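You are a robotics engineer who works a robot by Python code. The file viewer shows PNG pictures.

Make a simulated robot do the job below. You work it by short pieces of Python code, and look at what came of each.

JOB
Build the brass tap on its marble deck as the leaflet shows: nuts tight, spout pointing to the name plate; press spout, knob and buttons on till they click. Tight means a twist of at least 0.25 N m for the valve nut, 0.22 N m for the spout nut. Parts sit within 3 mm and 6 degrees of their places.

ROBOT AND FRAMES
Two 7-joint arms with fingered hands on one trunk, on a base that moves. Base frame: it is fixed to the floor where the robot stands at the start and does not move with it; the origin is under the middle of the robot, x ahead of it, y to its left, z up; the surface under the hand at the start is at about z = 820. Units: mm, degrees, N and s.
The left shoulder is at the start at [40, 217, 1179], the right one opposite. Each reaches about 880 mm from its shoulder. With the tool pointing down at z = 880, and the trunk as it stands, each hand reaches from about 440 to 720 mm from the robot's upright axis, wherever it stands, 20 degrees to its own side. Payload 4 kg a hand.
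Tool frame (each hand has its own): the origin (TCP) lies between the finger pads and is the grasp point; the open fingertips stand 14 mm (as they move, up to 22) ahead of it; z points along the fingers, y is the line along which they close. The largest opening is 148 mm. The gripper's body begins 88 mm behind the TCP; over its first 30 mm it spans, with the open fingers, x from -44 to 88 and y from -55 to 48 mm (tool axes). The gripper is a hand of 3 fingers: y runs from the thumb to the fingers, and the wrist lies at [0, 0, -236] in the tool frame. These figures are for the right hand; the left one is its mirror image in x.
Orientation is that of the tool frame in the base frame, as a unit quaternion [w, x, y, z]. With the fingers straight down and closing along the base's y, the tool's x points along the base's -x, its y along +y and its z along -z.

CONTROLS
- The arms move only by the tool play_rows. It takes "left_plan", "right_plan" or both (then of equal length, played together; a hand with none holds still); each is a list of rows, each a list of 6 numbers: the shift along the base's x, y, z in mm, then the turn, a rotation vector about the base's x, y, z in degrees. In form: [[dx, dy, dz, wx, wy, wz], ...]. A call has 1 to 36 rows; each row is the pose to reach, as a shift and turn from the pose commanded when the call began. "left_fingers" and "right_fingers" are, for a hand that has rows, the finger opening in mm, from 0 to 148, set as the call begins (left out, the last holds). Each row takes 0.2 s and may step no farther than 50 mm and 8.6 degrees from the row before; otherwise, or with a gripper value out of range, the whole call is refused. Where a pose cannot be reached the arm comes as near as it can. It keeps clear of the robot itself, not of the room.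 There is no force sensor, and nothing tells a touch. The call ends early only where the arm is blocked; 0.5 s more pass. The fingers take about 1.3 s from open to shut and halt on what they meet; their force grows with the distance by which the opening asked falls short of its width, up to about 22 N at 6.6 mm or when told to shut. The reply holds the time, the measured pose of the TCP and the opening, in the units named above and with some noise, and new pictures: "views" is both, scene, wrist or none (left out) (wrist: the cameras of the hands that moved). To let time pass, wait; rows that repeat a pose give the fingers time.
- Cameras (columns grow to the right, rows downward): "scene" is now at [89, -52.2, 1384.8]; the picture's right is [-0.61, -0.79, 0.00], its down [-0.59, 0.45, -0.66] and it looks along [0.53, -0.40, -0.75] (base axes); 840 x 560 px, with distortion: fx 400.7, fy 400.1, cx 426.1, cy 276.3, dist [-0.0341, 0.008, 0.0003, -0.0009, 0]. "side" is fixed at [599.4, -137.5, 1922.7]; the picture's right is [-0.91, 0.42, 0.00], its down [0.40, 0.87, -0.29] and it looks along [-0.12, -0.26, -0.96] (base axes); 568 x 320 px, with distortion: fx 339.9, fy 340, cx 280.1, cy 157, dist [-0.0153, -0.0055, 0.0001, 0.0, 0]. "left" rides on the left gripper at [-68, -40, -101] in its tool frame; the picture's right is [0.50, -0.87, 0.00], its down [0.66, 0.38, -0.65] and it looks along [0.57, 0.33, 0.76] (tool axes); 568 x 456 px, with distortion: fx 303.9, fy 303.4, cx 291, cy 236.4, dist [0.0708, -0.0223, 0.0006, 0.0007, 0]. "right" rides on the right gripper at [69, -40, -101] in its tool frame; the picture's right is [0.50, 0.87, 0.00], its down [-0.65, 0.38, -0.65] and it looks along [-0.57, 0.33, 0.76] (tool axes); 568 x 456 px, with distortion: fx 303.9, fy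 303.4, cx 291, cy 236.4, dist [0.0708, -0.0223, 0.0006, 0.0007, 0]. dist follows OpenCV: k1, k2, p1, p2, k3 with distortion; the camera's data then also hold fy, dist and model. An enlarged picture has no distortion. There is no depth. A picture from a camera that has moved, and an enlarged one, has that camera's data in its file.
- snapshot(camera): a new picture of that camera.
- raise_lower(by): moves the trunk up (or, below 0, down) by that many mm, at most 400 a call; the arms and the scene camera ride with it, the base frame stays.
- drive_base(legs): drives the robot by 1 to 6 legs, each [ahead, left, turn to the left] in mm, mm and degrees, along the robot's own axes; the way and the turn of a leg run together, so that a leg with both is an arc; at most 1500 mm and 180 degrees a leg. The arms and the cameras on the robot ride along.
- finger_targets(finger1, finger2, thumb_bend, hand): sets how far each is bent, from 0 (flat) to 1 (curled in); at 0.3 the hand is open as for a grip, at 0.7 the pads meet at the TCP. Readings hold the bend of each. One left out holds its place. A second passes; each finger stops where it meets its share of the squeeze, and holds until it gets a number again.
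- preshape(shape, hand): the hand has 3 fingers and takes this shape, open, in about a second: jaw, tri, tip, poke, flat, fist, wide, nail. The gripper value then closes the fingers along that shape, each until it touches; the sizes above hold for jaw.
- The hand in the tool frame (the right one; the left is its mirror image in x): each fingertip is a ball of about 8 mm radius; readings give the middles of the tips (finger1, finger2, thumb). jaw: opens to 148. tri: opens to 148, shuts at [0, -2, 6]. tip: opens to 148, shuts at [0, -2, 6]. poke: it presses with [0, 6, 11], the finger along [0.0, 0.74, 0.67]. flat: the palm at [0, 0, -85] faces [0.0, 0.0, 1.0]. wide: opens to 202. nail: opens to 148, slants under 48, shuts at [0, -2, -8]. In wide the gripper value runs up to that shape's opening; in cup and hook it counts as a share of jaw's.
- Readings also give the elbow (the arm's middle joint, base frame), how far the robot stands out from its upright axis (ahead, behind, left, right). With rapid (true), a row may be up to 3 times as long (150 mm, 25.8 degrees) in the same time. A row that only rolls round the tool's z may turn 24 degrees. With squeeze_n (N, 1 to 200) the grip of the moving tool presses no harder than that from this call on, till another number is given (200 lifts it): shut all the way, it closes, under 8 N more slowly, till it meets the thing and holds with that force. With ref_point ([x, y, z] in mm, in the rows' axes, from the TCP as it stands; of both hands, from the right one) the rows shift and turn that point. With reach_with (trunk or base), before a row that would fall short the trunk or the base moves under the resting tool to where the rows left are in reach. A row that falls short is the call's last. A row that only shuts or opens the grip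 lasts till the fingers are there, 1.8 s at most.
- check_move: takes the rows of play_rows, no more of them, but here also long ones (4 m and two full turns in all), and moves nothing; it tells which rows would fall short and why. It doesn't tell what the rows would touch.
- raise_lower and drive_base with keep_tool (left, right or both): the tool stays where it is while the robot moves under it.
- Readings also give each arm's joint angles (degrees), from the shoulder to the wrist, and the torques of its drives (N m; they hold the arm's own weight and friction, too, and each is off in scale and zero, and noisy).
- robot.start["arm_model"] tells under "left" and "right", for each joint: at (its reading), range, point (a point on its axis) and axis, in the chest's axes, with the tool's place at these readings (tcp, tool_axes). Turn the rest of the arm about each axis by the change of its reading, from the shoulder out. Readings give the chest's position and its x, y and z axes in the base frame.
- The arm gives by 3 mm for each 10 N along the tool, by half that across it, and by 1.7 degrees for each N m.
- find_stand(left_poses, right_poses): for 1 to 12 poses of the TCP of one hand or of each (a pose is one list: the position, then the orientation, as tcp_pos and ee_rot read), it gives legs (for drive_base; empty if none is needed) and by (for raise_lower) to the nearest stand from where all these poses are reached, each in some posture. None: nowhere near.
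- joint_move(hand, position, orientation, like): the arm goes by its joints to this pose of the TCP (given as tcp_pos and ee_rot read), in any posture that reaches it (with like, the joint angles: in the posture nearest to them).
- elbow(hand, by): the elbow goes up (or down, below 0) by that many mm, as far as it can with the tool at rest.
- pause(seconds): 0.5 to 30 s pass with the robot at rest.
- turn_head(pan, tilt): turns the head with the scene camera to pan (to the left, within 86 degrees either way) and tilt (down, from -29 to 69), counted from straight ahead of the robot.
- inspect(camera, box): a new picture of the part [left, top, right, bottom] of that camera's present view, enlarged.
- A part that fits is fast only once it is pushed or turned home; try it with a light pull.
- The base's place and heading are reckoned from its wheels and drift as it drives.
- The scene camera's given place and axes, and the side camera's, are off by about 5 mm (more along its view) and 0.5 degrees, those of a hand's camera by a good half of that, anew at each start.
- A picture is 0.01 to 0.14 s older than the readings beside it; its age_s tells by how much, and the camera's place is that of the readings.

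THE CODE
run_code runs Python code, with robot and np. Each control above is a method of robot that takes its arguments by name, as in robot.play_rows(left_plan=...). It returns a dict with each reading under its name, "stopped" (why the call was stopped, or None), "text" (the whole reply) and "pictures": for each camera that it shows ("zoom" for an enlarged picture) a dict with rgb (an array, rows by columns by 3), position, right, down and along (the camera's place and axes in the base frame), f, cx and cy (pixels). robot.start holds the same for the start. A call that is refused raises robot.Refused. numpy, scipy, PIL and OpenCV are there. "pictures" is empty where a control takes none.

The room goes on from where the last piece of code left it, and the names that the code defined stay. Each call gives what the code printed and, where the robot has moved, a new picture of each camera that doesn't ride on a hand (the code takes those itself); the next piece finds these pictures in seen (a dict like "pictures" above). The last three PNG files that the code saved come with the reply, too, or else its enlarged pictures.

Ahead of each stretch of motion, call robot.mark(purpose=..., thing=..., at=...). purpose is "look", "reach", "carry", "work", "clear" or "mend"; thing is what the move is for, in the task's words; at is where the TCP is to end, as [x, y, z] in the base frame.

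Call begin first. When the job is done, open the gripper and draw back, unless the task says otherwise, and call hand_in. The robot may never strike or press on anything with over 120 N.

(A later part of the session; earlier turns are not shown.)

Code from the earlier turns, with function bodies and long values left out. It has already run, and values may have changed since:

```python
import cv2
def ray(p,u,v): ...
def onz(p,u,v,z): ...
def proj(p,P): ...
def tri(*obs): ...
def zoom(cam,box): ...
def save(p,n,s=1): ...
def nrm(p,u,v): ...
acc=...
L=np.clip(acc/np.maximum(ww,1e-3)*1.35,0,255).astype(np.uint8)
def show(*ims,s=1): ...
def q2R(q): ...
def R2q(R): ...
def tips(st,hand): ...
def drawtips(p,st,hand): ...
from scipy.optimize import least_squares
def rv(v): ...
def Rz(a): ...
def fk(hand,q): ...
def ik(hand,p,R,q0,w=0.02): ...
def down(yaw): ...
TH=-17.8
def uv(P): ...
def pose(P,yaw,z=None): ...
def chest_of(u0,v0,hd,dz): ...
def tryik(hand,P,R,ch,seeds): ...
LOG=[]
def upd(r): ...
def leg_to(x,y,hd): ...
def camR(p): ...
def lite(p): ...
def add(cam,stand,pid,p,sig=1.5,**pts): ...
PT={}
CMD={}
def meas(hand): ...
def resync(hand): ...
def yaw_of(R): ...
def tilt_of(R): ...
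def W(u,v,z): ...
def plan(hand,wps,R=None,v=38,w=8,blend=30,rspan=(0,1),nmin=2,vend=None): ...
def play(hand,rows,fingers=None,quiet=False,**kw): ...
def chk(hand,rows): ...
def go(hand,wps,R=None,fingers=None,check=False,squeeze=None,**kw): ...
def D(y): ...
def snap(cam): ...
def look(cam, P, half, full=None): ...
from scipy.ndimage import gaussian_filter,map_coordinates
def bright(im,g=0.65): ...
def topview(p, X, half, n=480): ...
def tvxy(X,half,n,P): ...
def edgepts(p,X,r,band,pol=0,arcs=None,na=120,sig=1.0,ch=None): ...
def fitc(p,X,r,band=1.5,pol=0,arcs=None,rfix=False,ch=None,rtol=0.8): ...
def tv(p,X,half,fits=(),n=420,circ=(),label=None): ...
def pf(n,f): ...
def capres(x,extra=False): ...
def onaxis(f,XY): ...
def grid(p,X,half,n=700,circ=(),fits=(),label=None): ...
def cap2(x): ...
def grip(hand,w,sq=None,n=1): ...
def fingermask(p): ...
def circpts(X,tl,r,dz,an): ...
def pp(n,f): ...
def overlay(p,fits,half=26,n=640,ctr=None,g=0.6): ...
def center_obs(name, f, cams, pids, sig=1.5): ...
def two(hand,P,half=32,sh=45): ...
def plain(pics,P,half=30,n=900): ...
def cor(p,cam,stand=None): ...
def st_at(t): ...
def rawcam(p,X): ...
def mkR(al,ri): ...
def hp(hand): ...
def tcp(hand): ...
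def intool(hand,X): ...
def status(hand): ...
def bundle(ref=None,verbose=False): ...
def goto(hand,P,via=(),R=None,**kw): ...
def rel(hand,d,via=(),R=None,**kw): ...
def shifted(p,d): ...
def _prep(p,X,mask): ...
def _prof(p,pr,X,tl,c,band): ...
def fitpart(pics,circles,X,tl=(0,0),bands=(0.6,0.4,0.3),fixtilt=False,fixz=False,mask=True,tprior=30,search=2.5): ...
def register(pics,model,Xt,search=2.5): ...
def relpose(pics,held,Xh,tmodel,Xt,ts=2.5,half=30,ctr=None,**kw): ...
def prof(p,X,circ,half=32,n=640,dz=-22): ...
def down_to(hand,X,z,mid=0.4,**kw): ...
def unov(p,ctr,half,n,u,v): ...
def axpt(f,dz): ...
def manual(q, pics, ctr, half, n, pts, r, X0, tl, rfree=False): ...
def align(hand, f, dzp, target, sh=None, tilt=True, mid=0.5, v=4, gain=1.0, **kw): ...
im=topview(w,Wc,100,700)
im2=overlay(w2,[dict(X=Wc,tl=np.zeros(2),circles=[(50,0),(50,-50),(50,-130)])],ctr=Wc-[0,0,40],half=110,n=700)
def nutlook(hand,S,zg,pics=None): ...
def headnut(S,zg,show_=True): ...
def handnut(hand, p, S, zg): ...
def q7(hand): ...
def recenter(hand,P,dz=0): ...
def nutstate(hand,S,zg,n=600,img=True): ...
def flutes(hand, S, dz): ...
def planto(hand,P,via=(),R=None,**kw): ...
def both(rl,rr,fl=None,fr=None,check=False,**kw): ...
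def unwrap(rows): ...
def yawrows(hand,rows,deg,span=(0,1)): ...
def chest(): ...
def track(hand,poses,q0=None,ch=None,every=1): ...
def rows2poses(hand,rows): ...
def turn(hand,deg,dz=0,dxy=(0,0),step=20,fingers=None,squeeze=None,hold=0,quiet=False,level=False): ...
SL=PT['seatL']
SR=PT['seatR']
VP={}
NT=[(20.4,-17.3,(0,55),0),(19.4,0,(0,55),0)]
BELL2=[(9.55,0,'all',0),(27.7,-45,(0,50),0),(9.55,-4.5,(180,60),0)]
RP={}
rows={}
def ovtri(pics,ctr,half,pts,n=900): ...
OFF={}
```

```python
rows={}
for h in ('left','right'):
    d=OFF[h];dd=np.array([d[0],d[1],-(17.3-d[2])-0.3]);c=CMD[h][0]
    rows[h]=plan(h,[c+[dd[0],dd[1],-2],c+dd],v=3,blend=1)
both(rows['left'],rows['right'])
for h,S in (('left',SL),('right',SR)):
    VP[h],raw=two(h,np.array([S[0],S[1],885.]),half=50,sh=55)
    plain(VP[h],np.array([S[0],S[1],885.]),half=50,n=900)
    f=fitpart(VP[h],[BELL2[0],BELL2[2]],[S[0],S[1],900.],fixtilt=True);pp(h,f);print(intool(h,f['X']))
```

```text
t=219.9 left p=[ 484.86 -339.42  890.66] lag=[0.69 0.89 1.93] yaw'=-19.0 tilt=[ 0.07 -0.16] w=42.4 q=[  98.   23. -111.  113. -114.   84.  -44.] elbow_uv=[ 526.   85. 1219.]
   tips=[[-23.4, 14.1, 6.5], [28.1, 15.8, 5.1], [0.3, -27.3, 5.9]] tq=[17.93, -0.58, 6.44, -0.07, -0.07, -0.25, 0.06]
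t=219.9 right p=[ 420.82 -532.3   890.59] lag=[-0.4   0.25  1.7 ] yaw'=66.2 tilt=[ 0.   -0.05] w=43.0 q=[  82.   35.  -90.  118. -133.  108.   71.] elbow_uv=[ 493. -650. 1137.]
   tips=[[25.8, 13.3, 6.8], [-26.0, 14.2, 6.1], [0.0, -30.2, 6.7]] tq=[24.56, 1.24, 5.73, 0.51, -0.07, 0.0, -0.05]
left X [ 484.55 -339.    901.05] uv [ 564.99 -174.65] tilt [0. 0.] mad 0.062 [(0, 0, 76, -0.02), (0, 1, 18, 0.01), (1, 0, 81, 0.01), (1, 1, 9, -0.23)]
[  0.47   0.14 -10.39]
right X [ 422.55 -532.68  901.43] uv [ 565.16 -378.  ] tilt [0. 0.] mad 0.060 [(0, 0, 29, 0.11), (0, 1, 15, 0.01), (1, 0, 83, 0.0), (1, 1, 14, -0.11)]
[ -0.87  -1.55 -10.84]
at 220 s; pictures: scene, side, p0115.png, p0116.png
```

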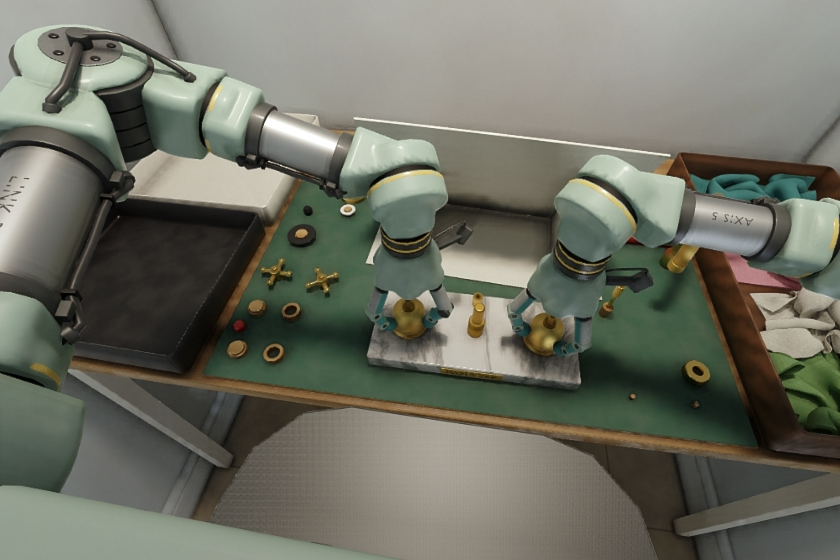

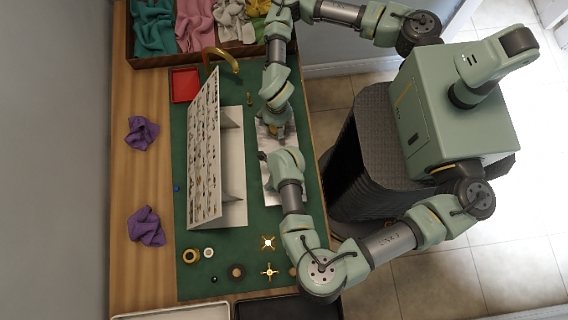

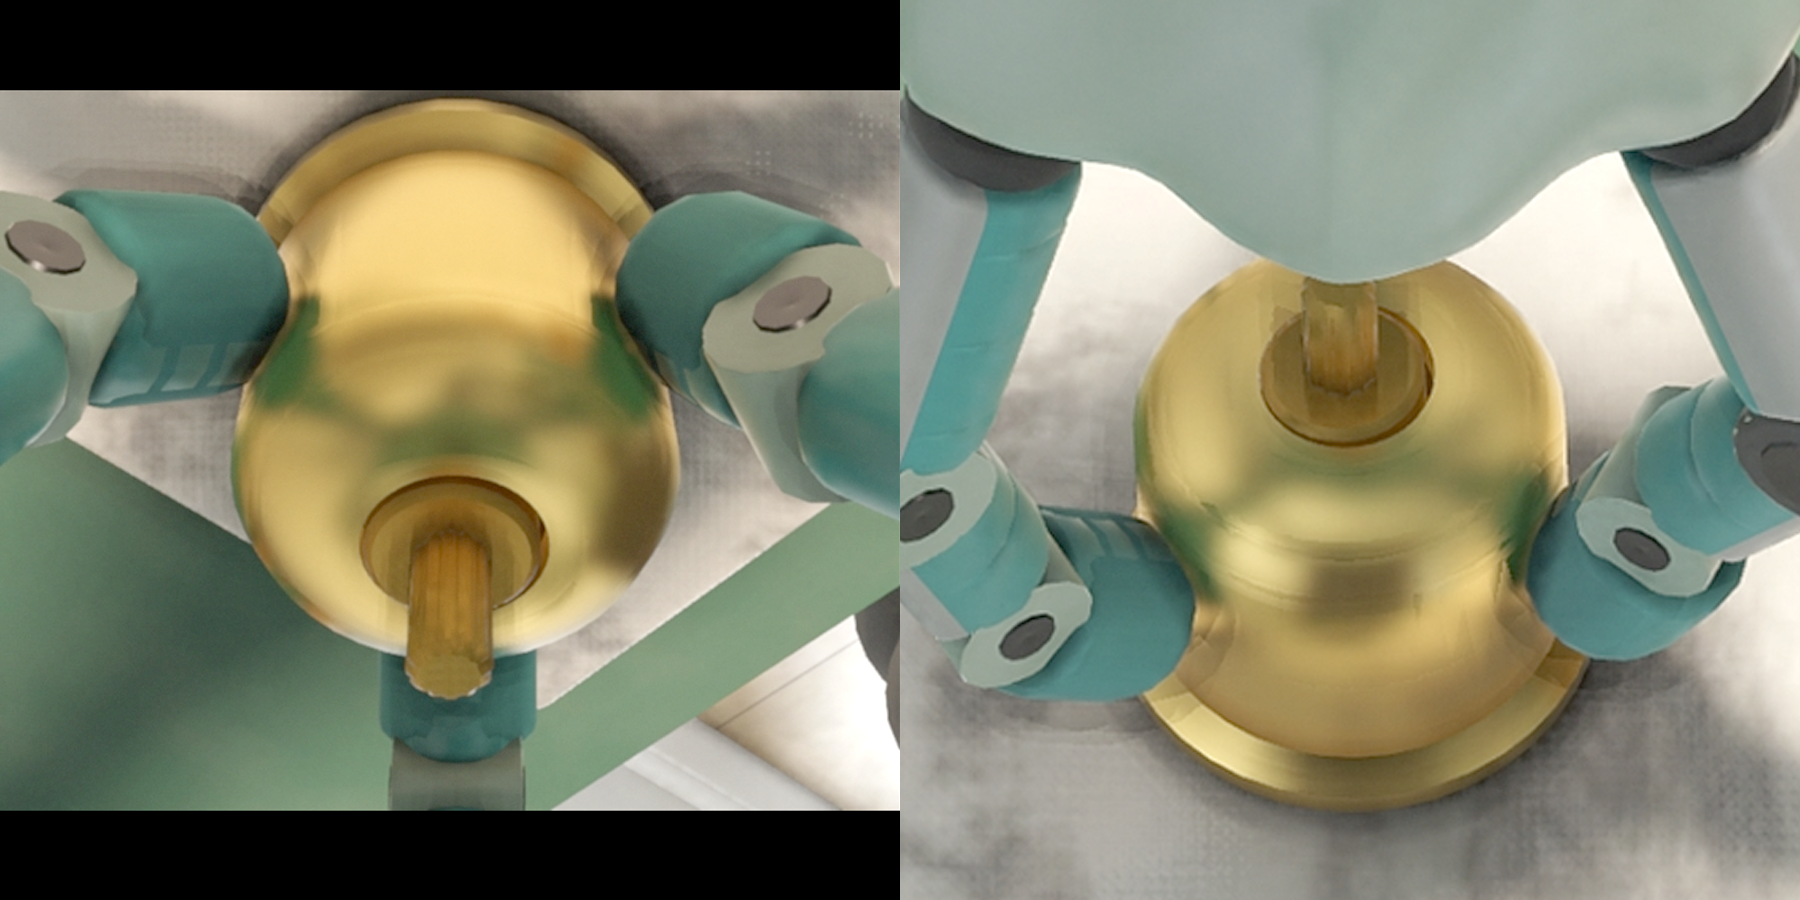

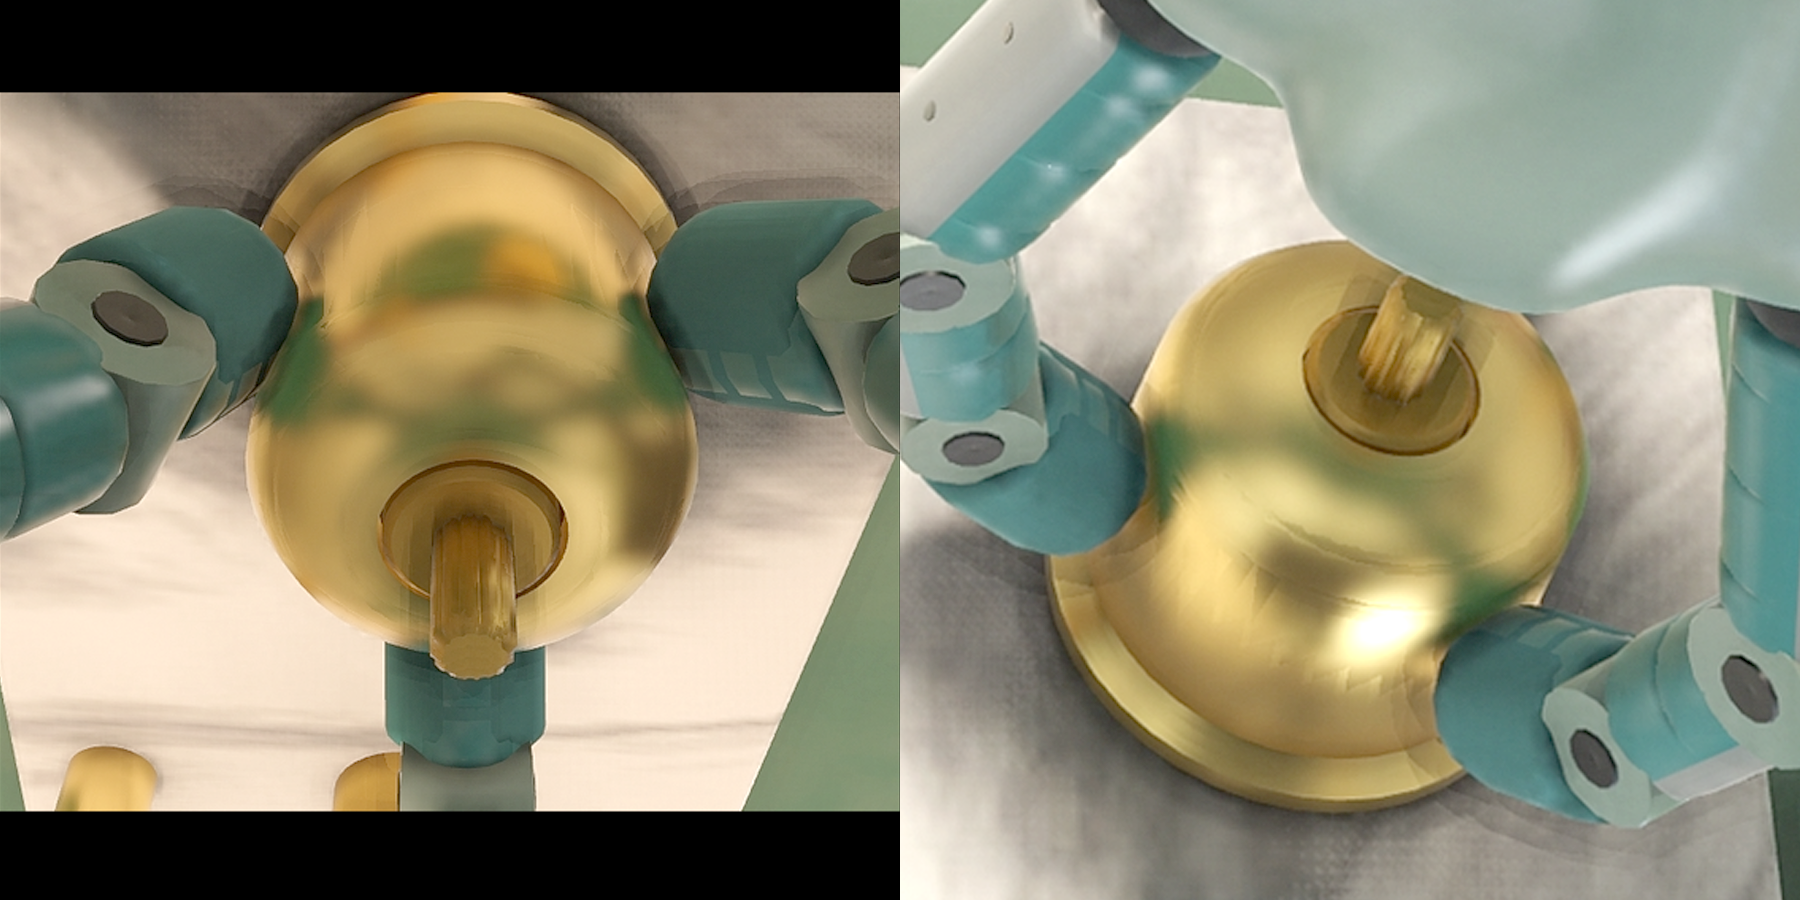

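```python
a=look('scene',PT['handA']-[0,0,10],45);b=look('scene',PT['handB']-[0,0,10],45)
print(a['rgb'].shape)
show(np.hstack([bright(a['rgb']),bright(b['rgb'])]),s=1.15)
a2=look('side',PT['handA']-[0,0,10],60);b2=look('side',PT['handB']-[0,0,10],60)
show(np.hstack([bright(a2['rgb']),bright(b2['rgb'])]),s=1.6)
for e in LOG[::6]: print(e['time'],uv(e['right_tcp_pos']).round(),uv(e['left_tcp_pos']).round())
import os,glob
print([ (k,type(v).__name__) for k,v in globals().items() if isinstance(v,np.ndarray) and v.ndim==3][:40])
```

```text
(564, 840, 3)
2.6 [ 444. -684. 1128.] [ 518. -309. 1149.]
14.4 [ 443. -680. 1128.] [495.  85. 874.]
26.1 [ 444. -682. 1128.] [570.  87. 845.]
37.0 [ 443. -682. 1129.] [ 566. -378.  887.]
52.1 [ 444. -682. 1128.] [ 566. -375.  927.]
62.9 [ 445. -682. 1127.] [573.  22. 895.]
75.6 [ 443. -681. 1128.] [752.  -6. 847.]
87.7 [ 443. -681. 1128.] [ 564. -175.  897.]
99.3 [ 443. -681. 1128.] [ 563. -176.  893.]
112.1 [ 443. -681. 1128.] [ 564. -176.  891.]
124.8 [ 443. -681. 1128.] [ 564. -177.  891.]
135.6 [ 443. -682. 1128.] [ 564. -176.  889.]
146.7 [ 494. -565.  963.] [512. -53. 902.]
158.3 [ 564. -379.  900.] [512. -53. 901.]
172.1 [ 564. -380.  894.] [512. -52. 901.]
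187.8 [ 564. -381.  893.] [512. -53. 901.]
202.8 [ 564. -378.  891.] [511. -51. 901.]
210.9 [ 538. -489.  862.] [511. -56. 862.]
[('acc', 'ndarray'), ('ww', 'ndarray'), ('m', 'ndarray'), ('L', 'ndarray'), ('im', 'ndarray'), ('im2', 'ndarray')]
at 220 s; pictures: p0117.png, p0118.png
```

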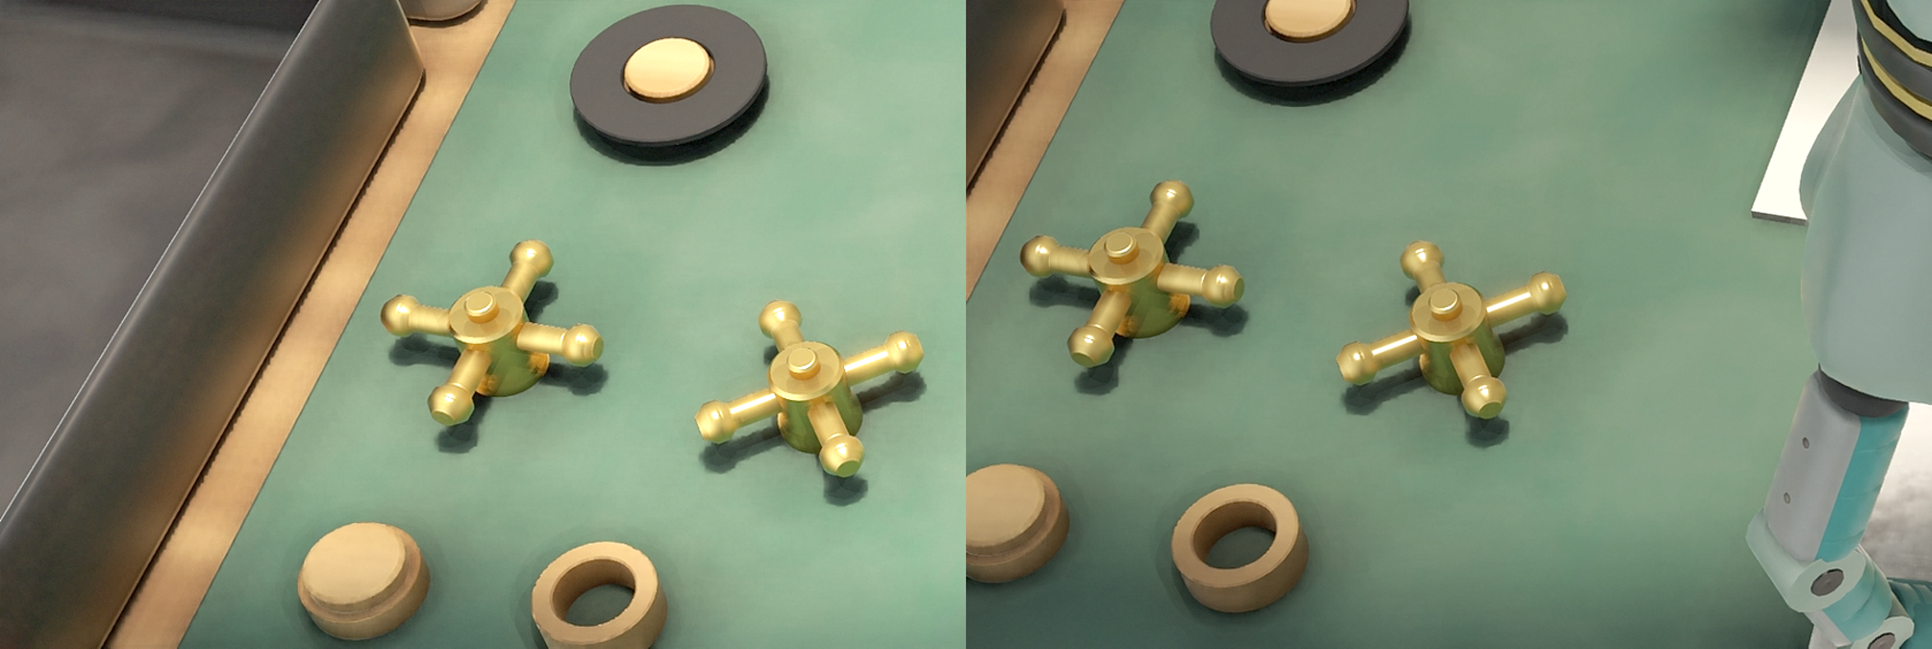

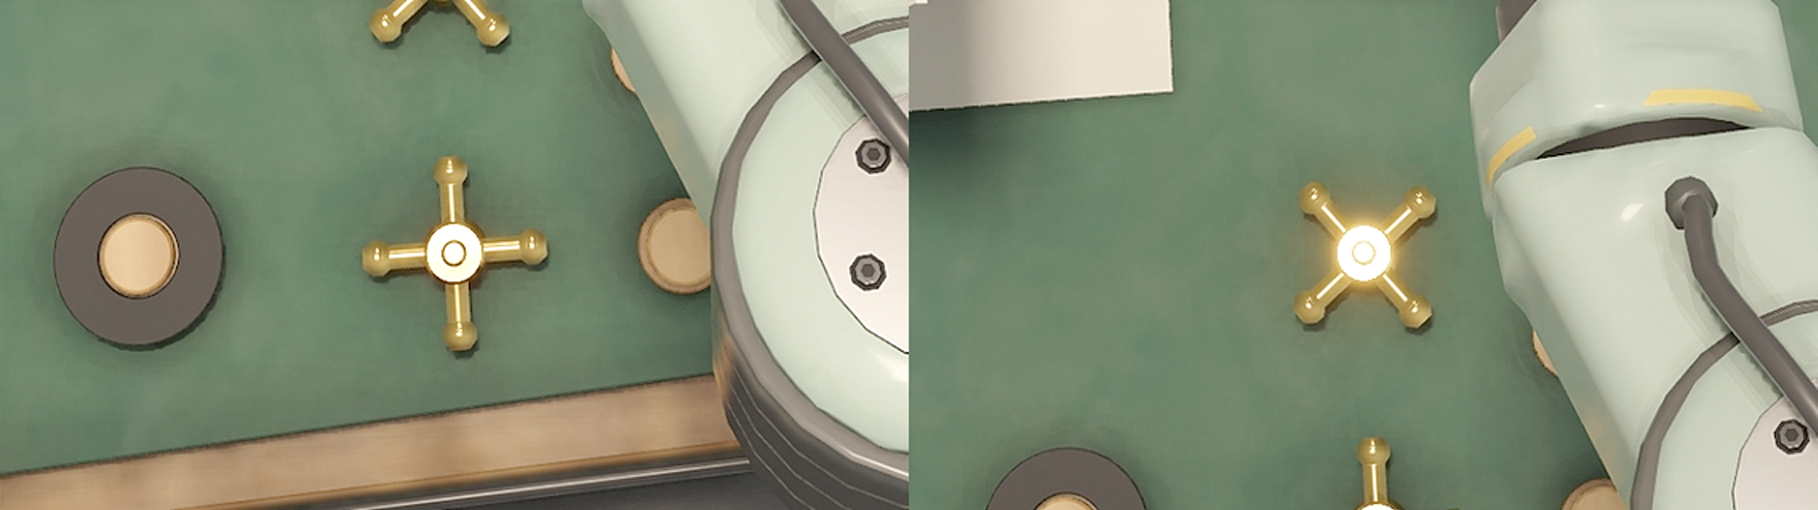

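```python
print(L.shape,L.dtype,acc.shape,im.shape,im2.shape)
show(cv2.resize(L,None,fx=min(1,1900/L.shape[1]),fy=min(1,1900/L.shape[1]),interpolation=cv2.INTER_AREA))
```

```text
(1500, 2400, 3) uint8 (1500, 2400, 3) (700, 700, 3) (700, 700, 3)
at 220 s; pictures: p0119.png
```

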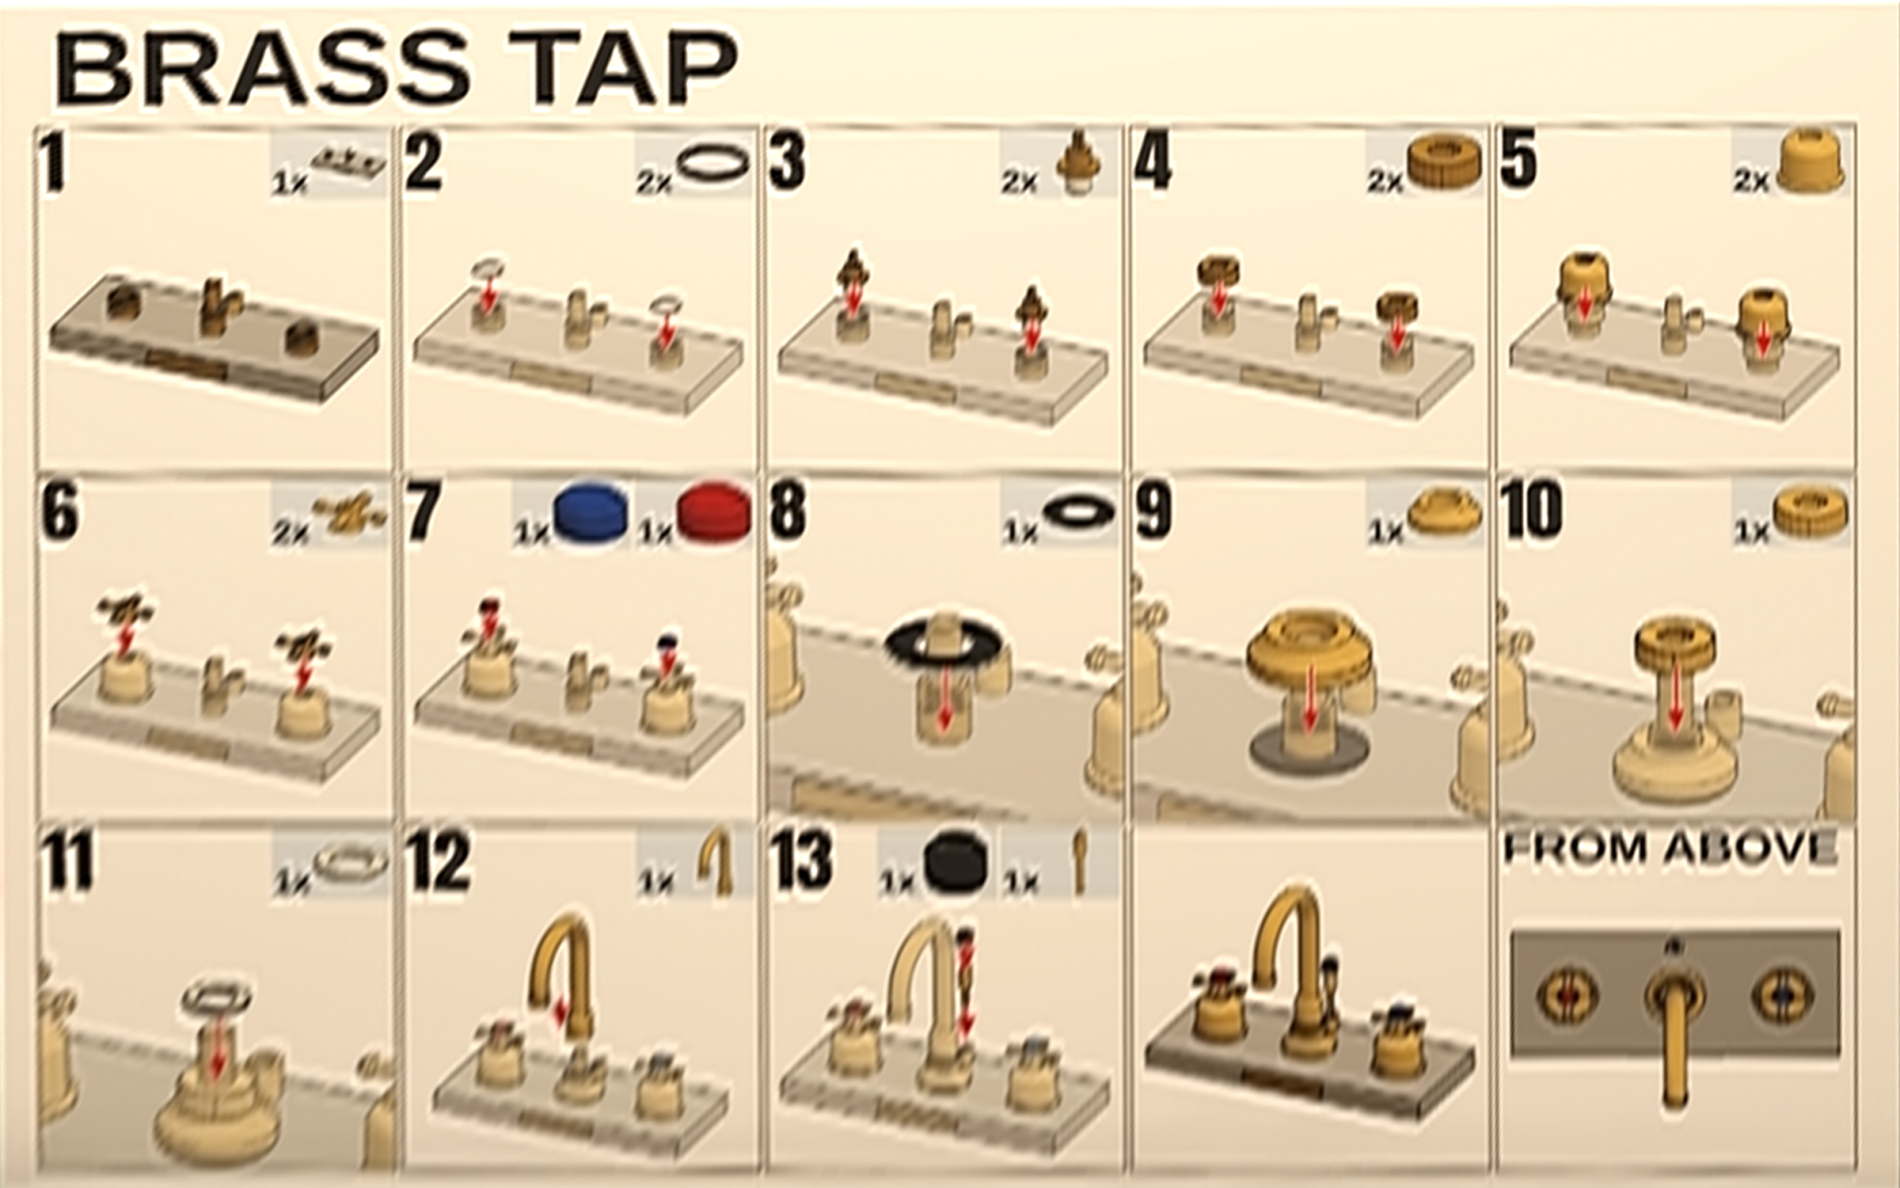

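```python
ca,cb=cor(a,'scene'),cor(b,'scene');sa,sb=cor(a2,'side'),cor(b2,'side')
ptsA={'peg':((480,303),(453,252)),'+u':((531,260),(376,259)),'-v':((583,345),(450,172)),'-u':((451,404),(533,246)),'+v':((402,314),(459,335))}
for k,(p1,p2) in ptsA.items():
    X,e=tri((ca,p1[0]/1.15,p1[1]/1.15),(sa,p2[0]/1.6,p2[1]/1.6));print(k,uv(X).round(1),np.round(e,2))
ptsB={'peg':((1443,300),(1363,252)),'+u+v':((1422,261),(1310,306)),'+u-v':((1547,293),(1314,198)),'-u-v':((1483,395),(1420,202)),'-u+v':((1357,362),(1416,311))}
for k,(p1,p2) in ptsB.items():
    X,e=tri((cb,(p1[0]-966)/1.15,p1[1]/1.15),(sb,(p2[0]-909)/1.6,p2[1]/1.6));print(k,uv(X).round(1),np.round(e,2))
HANDLE=[(3.2,0,'all',0),(8.7,-4,'all',0),(9.8,-26,(0,60),0)]
for p,n in ((ca,'handA'),(cb,'handB')):
    f=fitpart([p],HANDLE,PT[n],fixtilt=True,fixz=True);pp(n,f);show(overlay(p,[f],half=40,n=1000,ctr=PT[n]-[0,0,10]))
```

```text
peg [644.4  76.1 852.4] [0.02 0.02]
+u [669.2  75.4 840.7] [0.02 0.02]
-v [643.1  52.  841. ] [0.4 0.4]
-u [619.6  77.6 841.7] [0.27 0.27]
+v [645.9 101.  841.8] [0.13 0.13]
peg [638.6  -9.7 852.3] [0.02 0.02]
+u+v [658.1   4.4 841.5] [0.18 0.18]
+u-v [653.1 -29.8 840.7] [0.3 0.3]
-u-v [618.5 -23.9 842.1] [0.15 0.15]
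-u+v [624.1  10.3 841.9] [0.24 0.24]
handA X [ 636.22 -124.51  853.12] uv [643.82  75.94] tilt [0. 0.] mad 0.137 [(0, 0, 27, 0.07), (0, 1, 46, 0.2), (0, 2, 29, 0.07)]
handB X [ 605.02 -204.73  853.12] uv [638.65  -9.97] tilt [0. 0.] mad 0.134 [(0, 0, 33, 0.04), (0, 1, 77, -0.11), (0, 2, 12, -0.21)]
at 220 s; pictures: p0120.png, p0121.png
```

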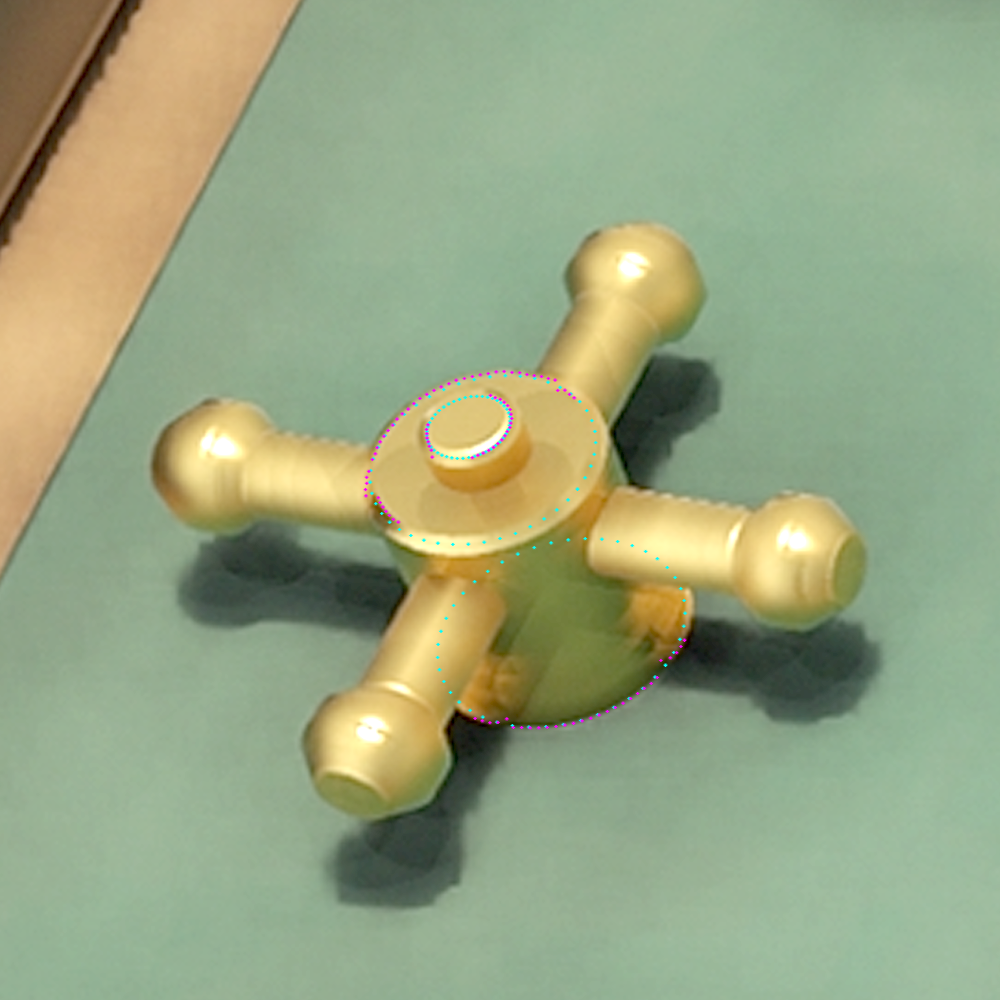

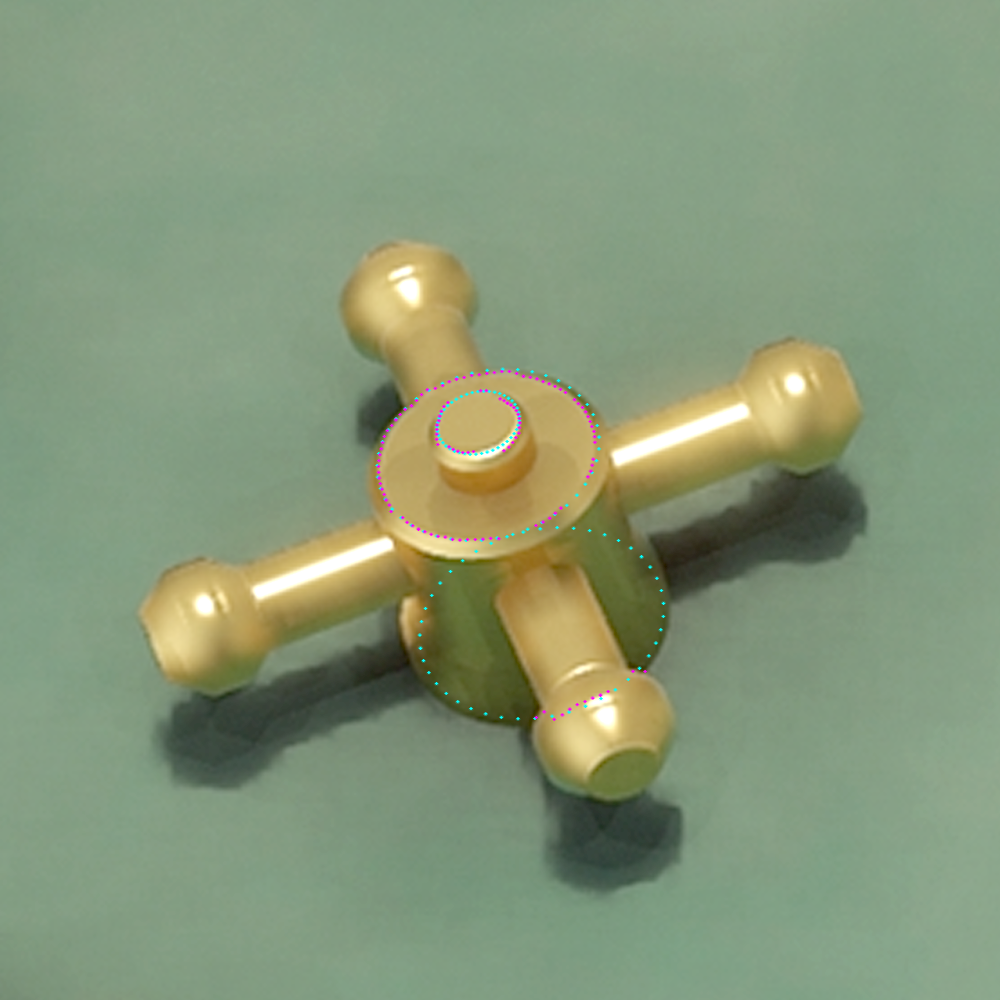

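```python
PT['handA']=W(644.4,76.1,852.4);PT['handB']=W(638.6,-9.7,852.4)
def dirv(a): return W(np.cos(np.radians(a)),np.sin(np.radians(a)),0)
SOFF=11.8
HA=PT['handA']-SOFF*dirv(132.1);HA[2]=885
pl=tcp('left');pr=tcp('right')
rl=planto('left',HA,via=[[pl[0],pl[1],960],(pl+HA)/2*[1,1,0]+[0,0,962],[HA[0],HA[1],925]],R=D(-17.9),v=36,blend=30,rspan=(0.2,0.9))
rr=planto('right',W(500,-600,1000),via=[[pr[0],pr[1],975]],v=36,blend=25)
rl=np.r_[np.zeros((2,6)),rl];rr=np.r_[np.zeros((2,6)),rr]
for h,rows in (('left',rl),('right',rr)):
    print(np.array([uv(P).round() for P,R in rows2poses(h,rows)]).astype(int).tolist())
r=both(rl,rr,check=True)
if 'every row is in reach' in r['text']:
    robot.mark(purpose='reach',thing='cross handle',at=[float(HA[0]),float(HA[1]),851.])
    both(rl,rr,fl=54,fr=54)
```

```text
[[566, -178, 890], [566, -178, 890], [566, -178, 904], [566, -177, 933], [573, -157, 959], [585, -124, 961], [597, -90, 961], [609, -56, 960], [621, -23, 952], [632, 9, 942], [644, 42, 932], [652, 64, 915], [653, 66, 895], [653, 66, 885]]
[[564, -378, 890], [564, -378, 890], [564, -378, 904], [564, -378, 931], [563, -382, 965], [555, -411, 978], [545, -444, 982], [536, -477, 986], [526, -510, 990], [517, -543, 993], [509, -572, 996], [503, -590, 999], [501, -600, 1000]]
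14 every row is in reach
left fingertips at the last pose, as now bent (base frame): [[669.0, -139.0, 878.0], [628.0, -107.0, 878.0], [625.0, -159.0, 878.0]]
right fingertips at the last pose, as now bent (base frame): [[265.0, -734.0, 994.0], [299.0, -696.0, 994.0], [315.0, -744.0, 994.0]]
t=224.3 left p=[ 643.46 -134.1   884.81] lag=[1.65 1.56 1.21] yaw'=-17.9 tilt=[-0.14 -0.13] w=53.3 q=[ 102.   49. -120.   96. -107.   82.  -87.] elbow_uv=[ 443.  226. 1219.]
   tips=[[-29.3, 17.3, 5.4], [31.4, 17.1, 5.7], [0.6, -34.9, 6.2]] tq=[17.38, -2.09, 6.58, -0.12, 0.01, -0.17, 0.07]
t=224.3 right p=[ 290.57 -722.21 1000.69] lag=[-0.49  0.27  2.45] yaw'=66.2 tilt=[0.06 0.  ] w=52.5 q=[ 100.   73.  -88.  127. -122.  119.   37.] elbow_uv=[ 308. -805. 1203.]
   tips=[[29.9, 17.7, 5.9], [-31.7, 16.0, 6.5], [0.0, -34.9, 6.3]] tq=[14.12, -2.83, 5.13, -1.13, 0.0, -0.04, -0.05]
at 224 s; pictures: scene, side
```

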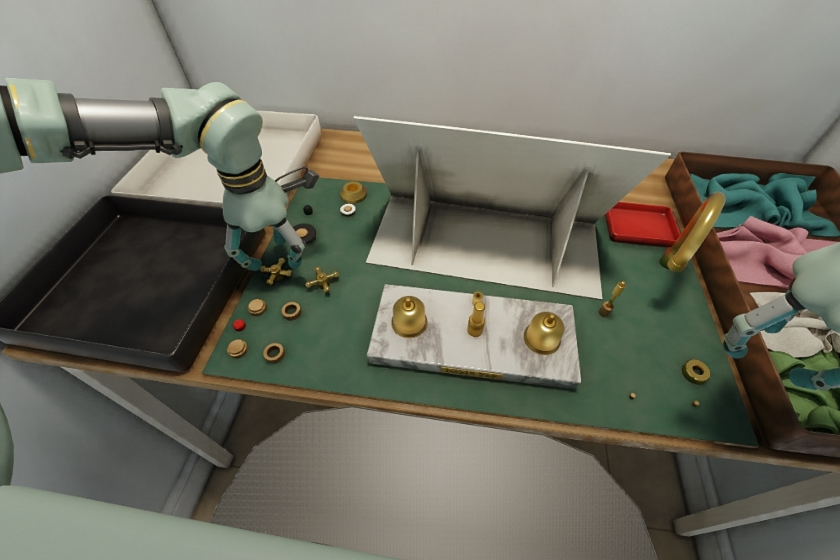

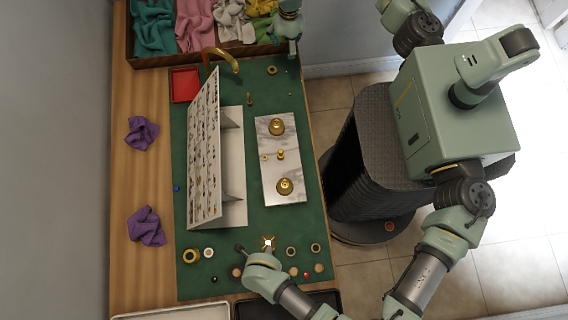

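```python
def Rpose(x): return rv(np.radians([-x[4],x[3],0.]))@Rz(TH+x[5])
def hmodel(x,cam):
    # origin: peg top; returns silhouette/edge points and outward directions
    R=Rpose(x);c=R.T@(cam-x[:3]);P=[];N=[];K=[]
    az=np.arctan2(c[1],c[0])
    def circ(r,dz,a0,a1,st,k):
        an=az+np.radians(np.arange(a0,a1,st));n=np.c_[np.cos(an),np.sin(an),0*an];P.append(r*n+[0,0,dz]);N.append(n);K.extend([k]*len(an))
    circ(HG['peg'],-0.25,100,260,10,0);circ(HG['hub'],-4.3,95,265,5,1);circ(HG['base'],-25.6,-40,40,4,2)
    for i in range(4):
        a=np.array([np.cos(i*np.pi/2),np.sin(i*np.pi/2),0]);o=np.array([0,0,HG['zarm']])
        n=np.cross(a,c-o);n/=np.linalg.norm(n)
        for sgn in(1,-1):
            for t,r,k in [(t,HG['arm'],3) for t in np.arange(13,18.1,0.7)]+[(t,HG['ball'],4) for t in (24.0,24.4,24.8)]:
                P.append([o+a*t+sgn*r*n]);N.append([sgn*n]);K.append(k)
    P=np.concatenate(P);N=np.concatenate(N)
    return P@R.T+x[:3],N@R.T,np.array(K)
HG=dict(peg=3.45,hub=9.3,base=10.4,zarm=-11.,arm=3.5,ball=4.95)
def gfit(pics,model,x0,free=(0,1,2,3,4,5),bands=(2.0,1.0,0.5,0.35),mask=True,pol=0,prior=(200,200,200,300,300,300)):
    x=np.array(x0,float);prep=[_prep(p,x[:3],mask) for p in pics];free=list(free)
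    for band in bands:
        E=[]
        for p,(im,m,sc) in zip(pics,prep):
            P,N,K=model(x,p['position']);a=proj(p,P);n=proj(p,P+0.1*N)-a;n/=np.linalg.norm(n,axis=1)[:,None]
            ds=np.arange(-band*sc-1,band*sc+1.01,0.25);q=a[:,None,:]+n[:,None,:]*ds[None,:,None]
            I=np.stack([map_coordinates(im[...,ch],[q[...,1],q[...,0]],order=3,mode='nearest',prefilter=False) for ch in range(3)],-1);G=np.gradient(I,axis=1)*4
            g=G@np.array(pol,float) if np.ndim(pol) else np.linalg.norm(G,axis=2)
            ins=(q[...,0]>2)&(q[...,1]>2)&(q[...,0]<im.shape[1]-3)&(q[...,1]<im.shape[0]-3)
            g=g*(ins&(map_coordinates(m,[q[...,1],q[...,0]],order=0,mode='nearest')==0))
            k=(g*np.exp(-0.5*(ds/(band*sc*1.2))**2)).argmax(1);ia=np.arange(len(P));gm=g[ia,k]
            ok=(k>0)&(k<len(ds)-1)&(gm>max(0.04,0.15*np.percentile(gm,75)))&(g[ia,np.clip(k-1,0,None)]>0)&(g[ia,np.clip(k+1,0,len(ds)-1)]>0)
            E.append((ok,q[ia,k],n,K))
        x1=x.copy()
        def un(y):
            z=x1.copy();z[free]=y;return z
        def f(y):
            z=un(y)
            return np.concatenate([(((proj(p,model(z,p['position'])[0])-e)*n).sum(1)/pr[2])[ok] for p,pr,(ok,e,n,K) in zip(pics,prep,E)]+[(z-np.array(x0))/np.array(prior)])
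        s=least_squares(f,x[free],loss='cauchy',f_scale=max(0.1,band/4));x=un(s.x)
    res=s.fun[:-6];o=0;bias=[]
    for i,(ok,e,n,K) in enumerate(E):
        r=res[o:o+ok.sum()];o+=ok.sum();bias+=[(i,int(k),int((K[ok]==k).sum()),round(-float(np.median(r[K[ok]==k])),2)) for k in np.unique(K[ok])]
    return dict(x=x,X=x[:3],tl=x[3:5],yaw=x[5],mad=float(np.median(np.abs(res))),bias=bias,GE=E,pics=pics,model=model,circles=[])
def gover(p,gs,ctr,half,n=900,fits=()):
    im=overlay(p,list(fits),ctr=ctr,half=half,n=n)
    X=np.array(ctr,float);c=proj(p,X);sc=p['f']/((X-p['position'])@p['along']);k=n/2/(half*sc);T=lambda q:np.round(((q-c)*k+n/2)*8).astype(int)
    for g in gs:
        for q in T(proj(p,g['model'](g['x'],p['position'])[0])): cv2.circle(im,tuple(int(v) for v in q),10,(0,255,255),-1,cv2.LINE_AA,3)
        for pp_,(ok,e,n_,K) in zip(g['pics'],g['GE']):
            if pp_ is p:
                for q in T(e[ok]): cv2.circle(im,tuple(int(v) for v in q),8,(255,0,255),-1,cv2.LINE_AA,3)
    return im
def gp(n,g): print(n,'X',g['X'],'uv',uv(g['X'])[:2],'tilt',g['tl'],'yaw %.2f'%g['yaw'],'mad %.3f'%g['mad'],g['bias'])
c=PT['handA']-[0,0,11]
pics,raw=two('left',c,half=48,sh=48)
g1=gfit(pics[:1],hmodel,np.r_[PT['handA'],0,0,-2.9],free=(0,1,5));gp('hand',g1)
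g2=gfit(pics[1:],hmodel,np.r_[PT['handA'],0,0,-2.9],free=(0,1,5));gp('scene',g2)
show(np.hstack([gover(pics[0],[g1],c,40),gover(pics[1],[g2],c,40)]))
ims=[]
for S in (SL,SR):
    p=cor(look('scene',np.array([S[0],S[1],885.]),50),'scene');f=fitpart([p],[BELL2[0],(28.3,-45.7,(0,70),0)],[S[0],S[1],900.],fixtilt=True);pp('bell',f);ims.append(overlay(p,[f],ctr=np.array([S[0],S[1],885.]),half=45,n=800))
show(np.hstack(ims))
```

```text
hand X [ 637.84 -125.37  852.4 ] uv [645.64  75.61] tilt [0. 0.] yaw -3.27 mad 0.088 [(0, 0, 16, 0.22), (0, 1, 34, -0.09), (0, 2, 19, -0.05), (0, 3, 64, 0.05), (0, 4, 24, -0.01)]
scene X [ 637.5  -124.28  852.4 ] uv [644.98  76.55] tilt [0. 0.] yaw -3.86 mad 0.128 [(0, 0, 9, -0.06), (0, 1, 30, -0.13), (0, 2, 18, -0.13), (0, 3, 63, 0.0), (0, 4, 24, 0.11)]
bell X [ 486.62 -339.32  898.3 ] uv [ 567.06 -174.32] tilt [0. 0.] mad 0.062 [(0, 0, 80, 0.06), (0, 1, 35, -0.01)]
bell X [ 423.68 -533.36  899.61] uv [ 566.44 -378.31] tilt [0. 0.] mad 0.061 [(0, 0, 85, 0.06), (0, 1, 35, -0.01)]
at 224 s; pictures: p0122.png, p0123.png
```

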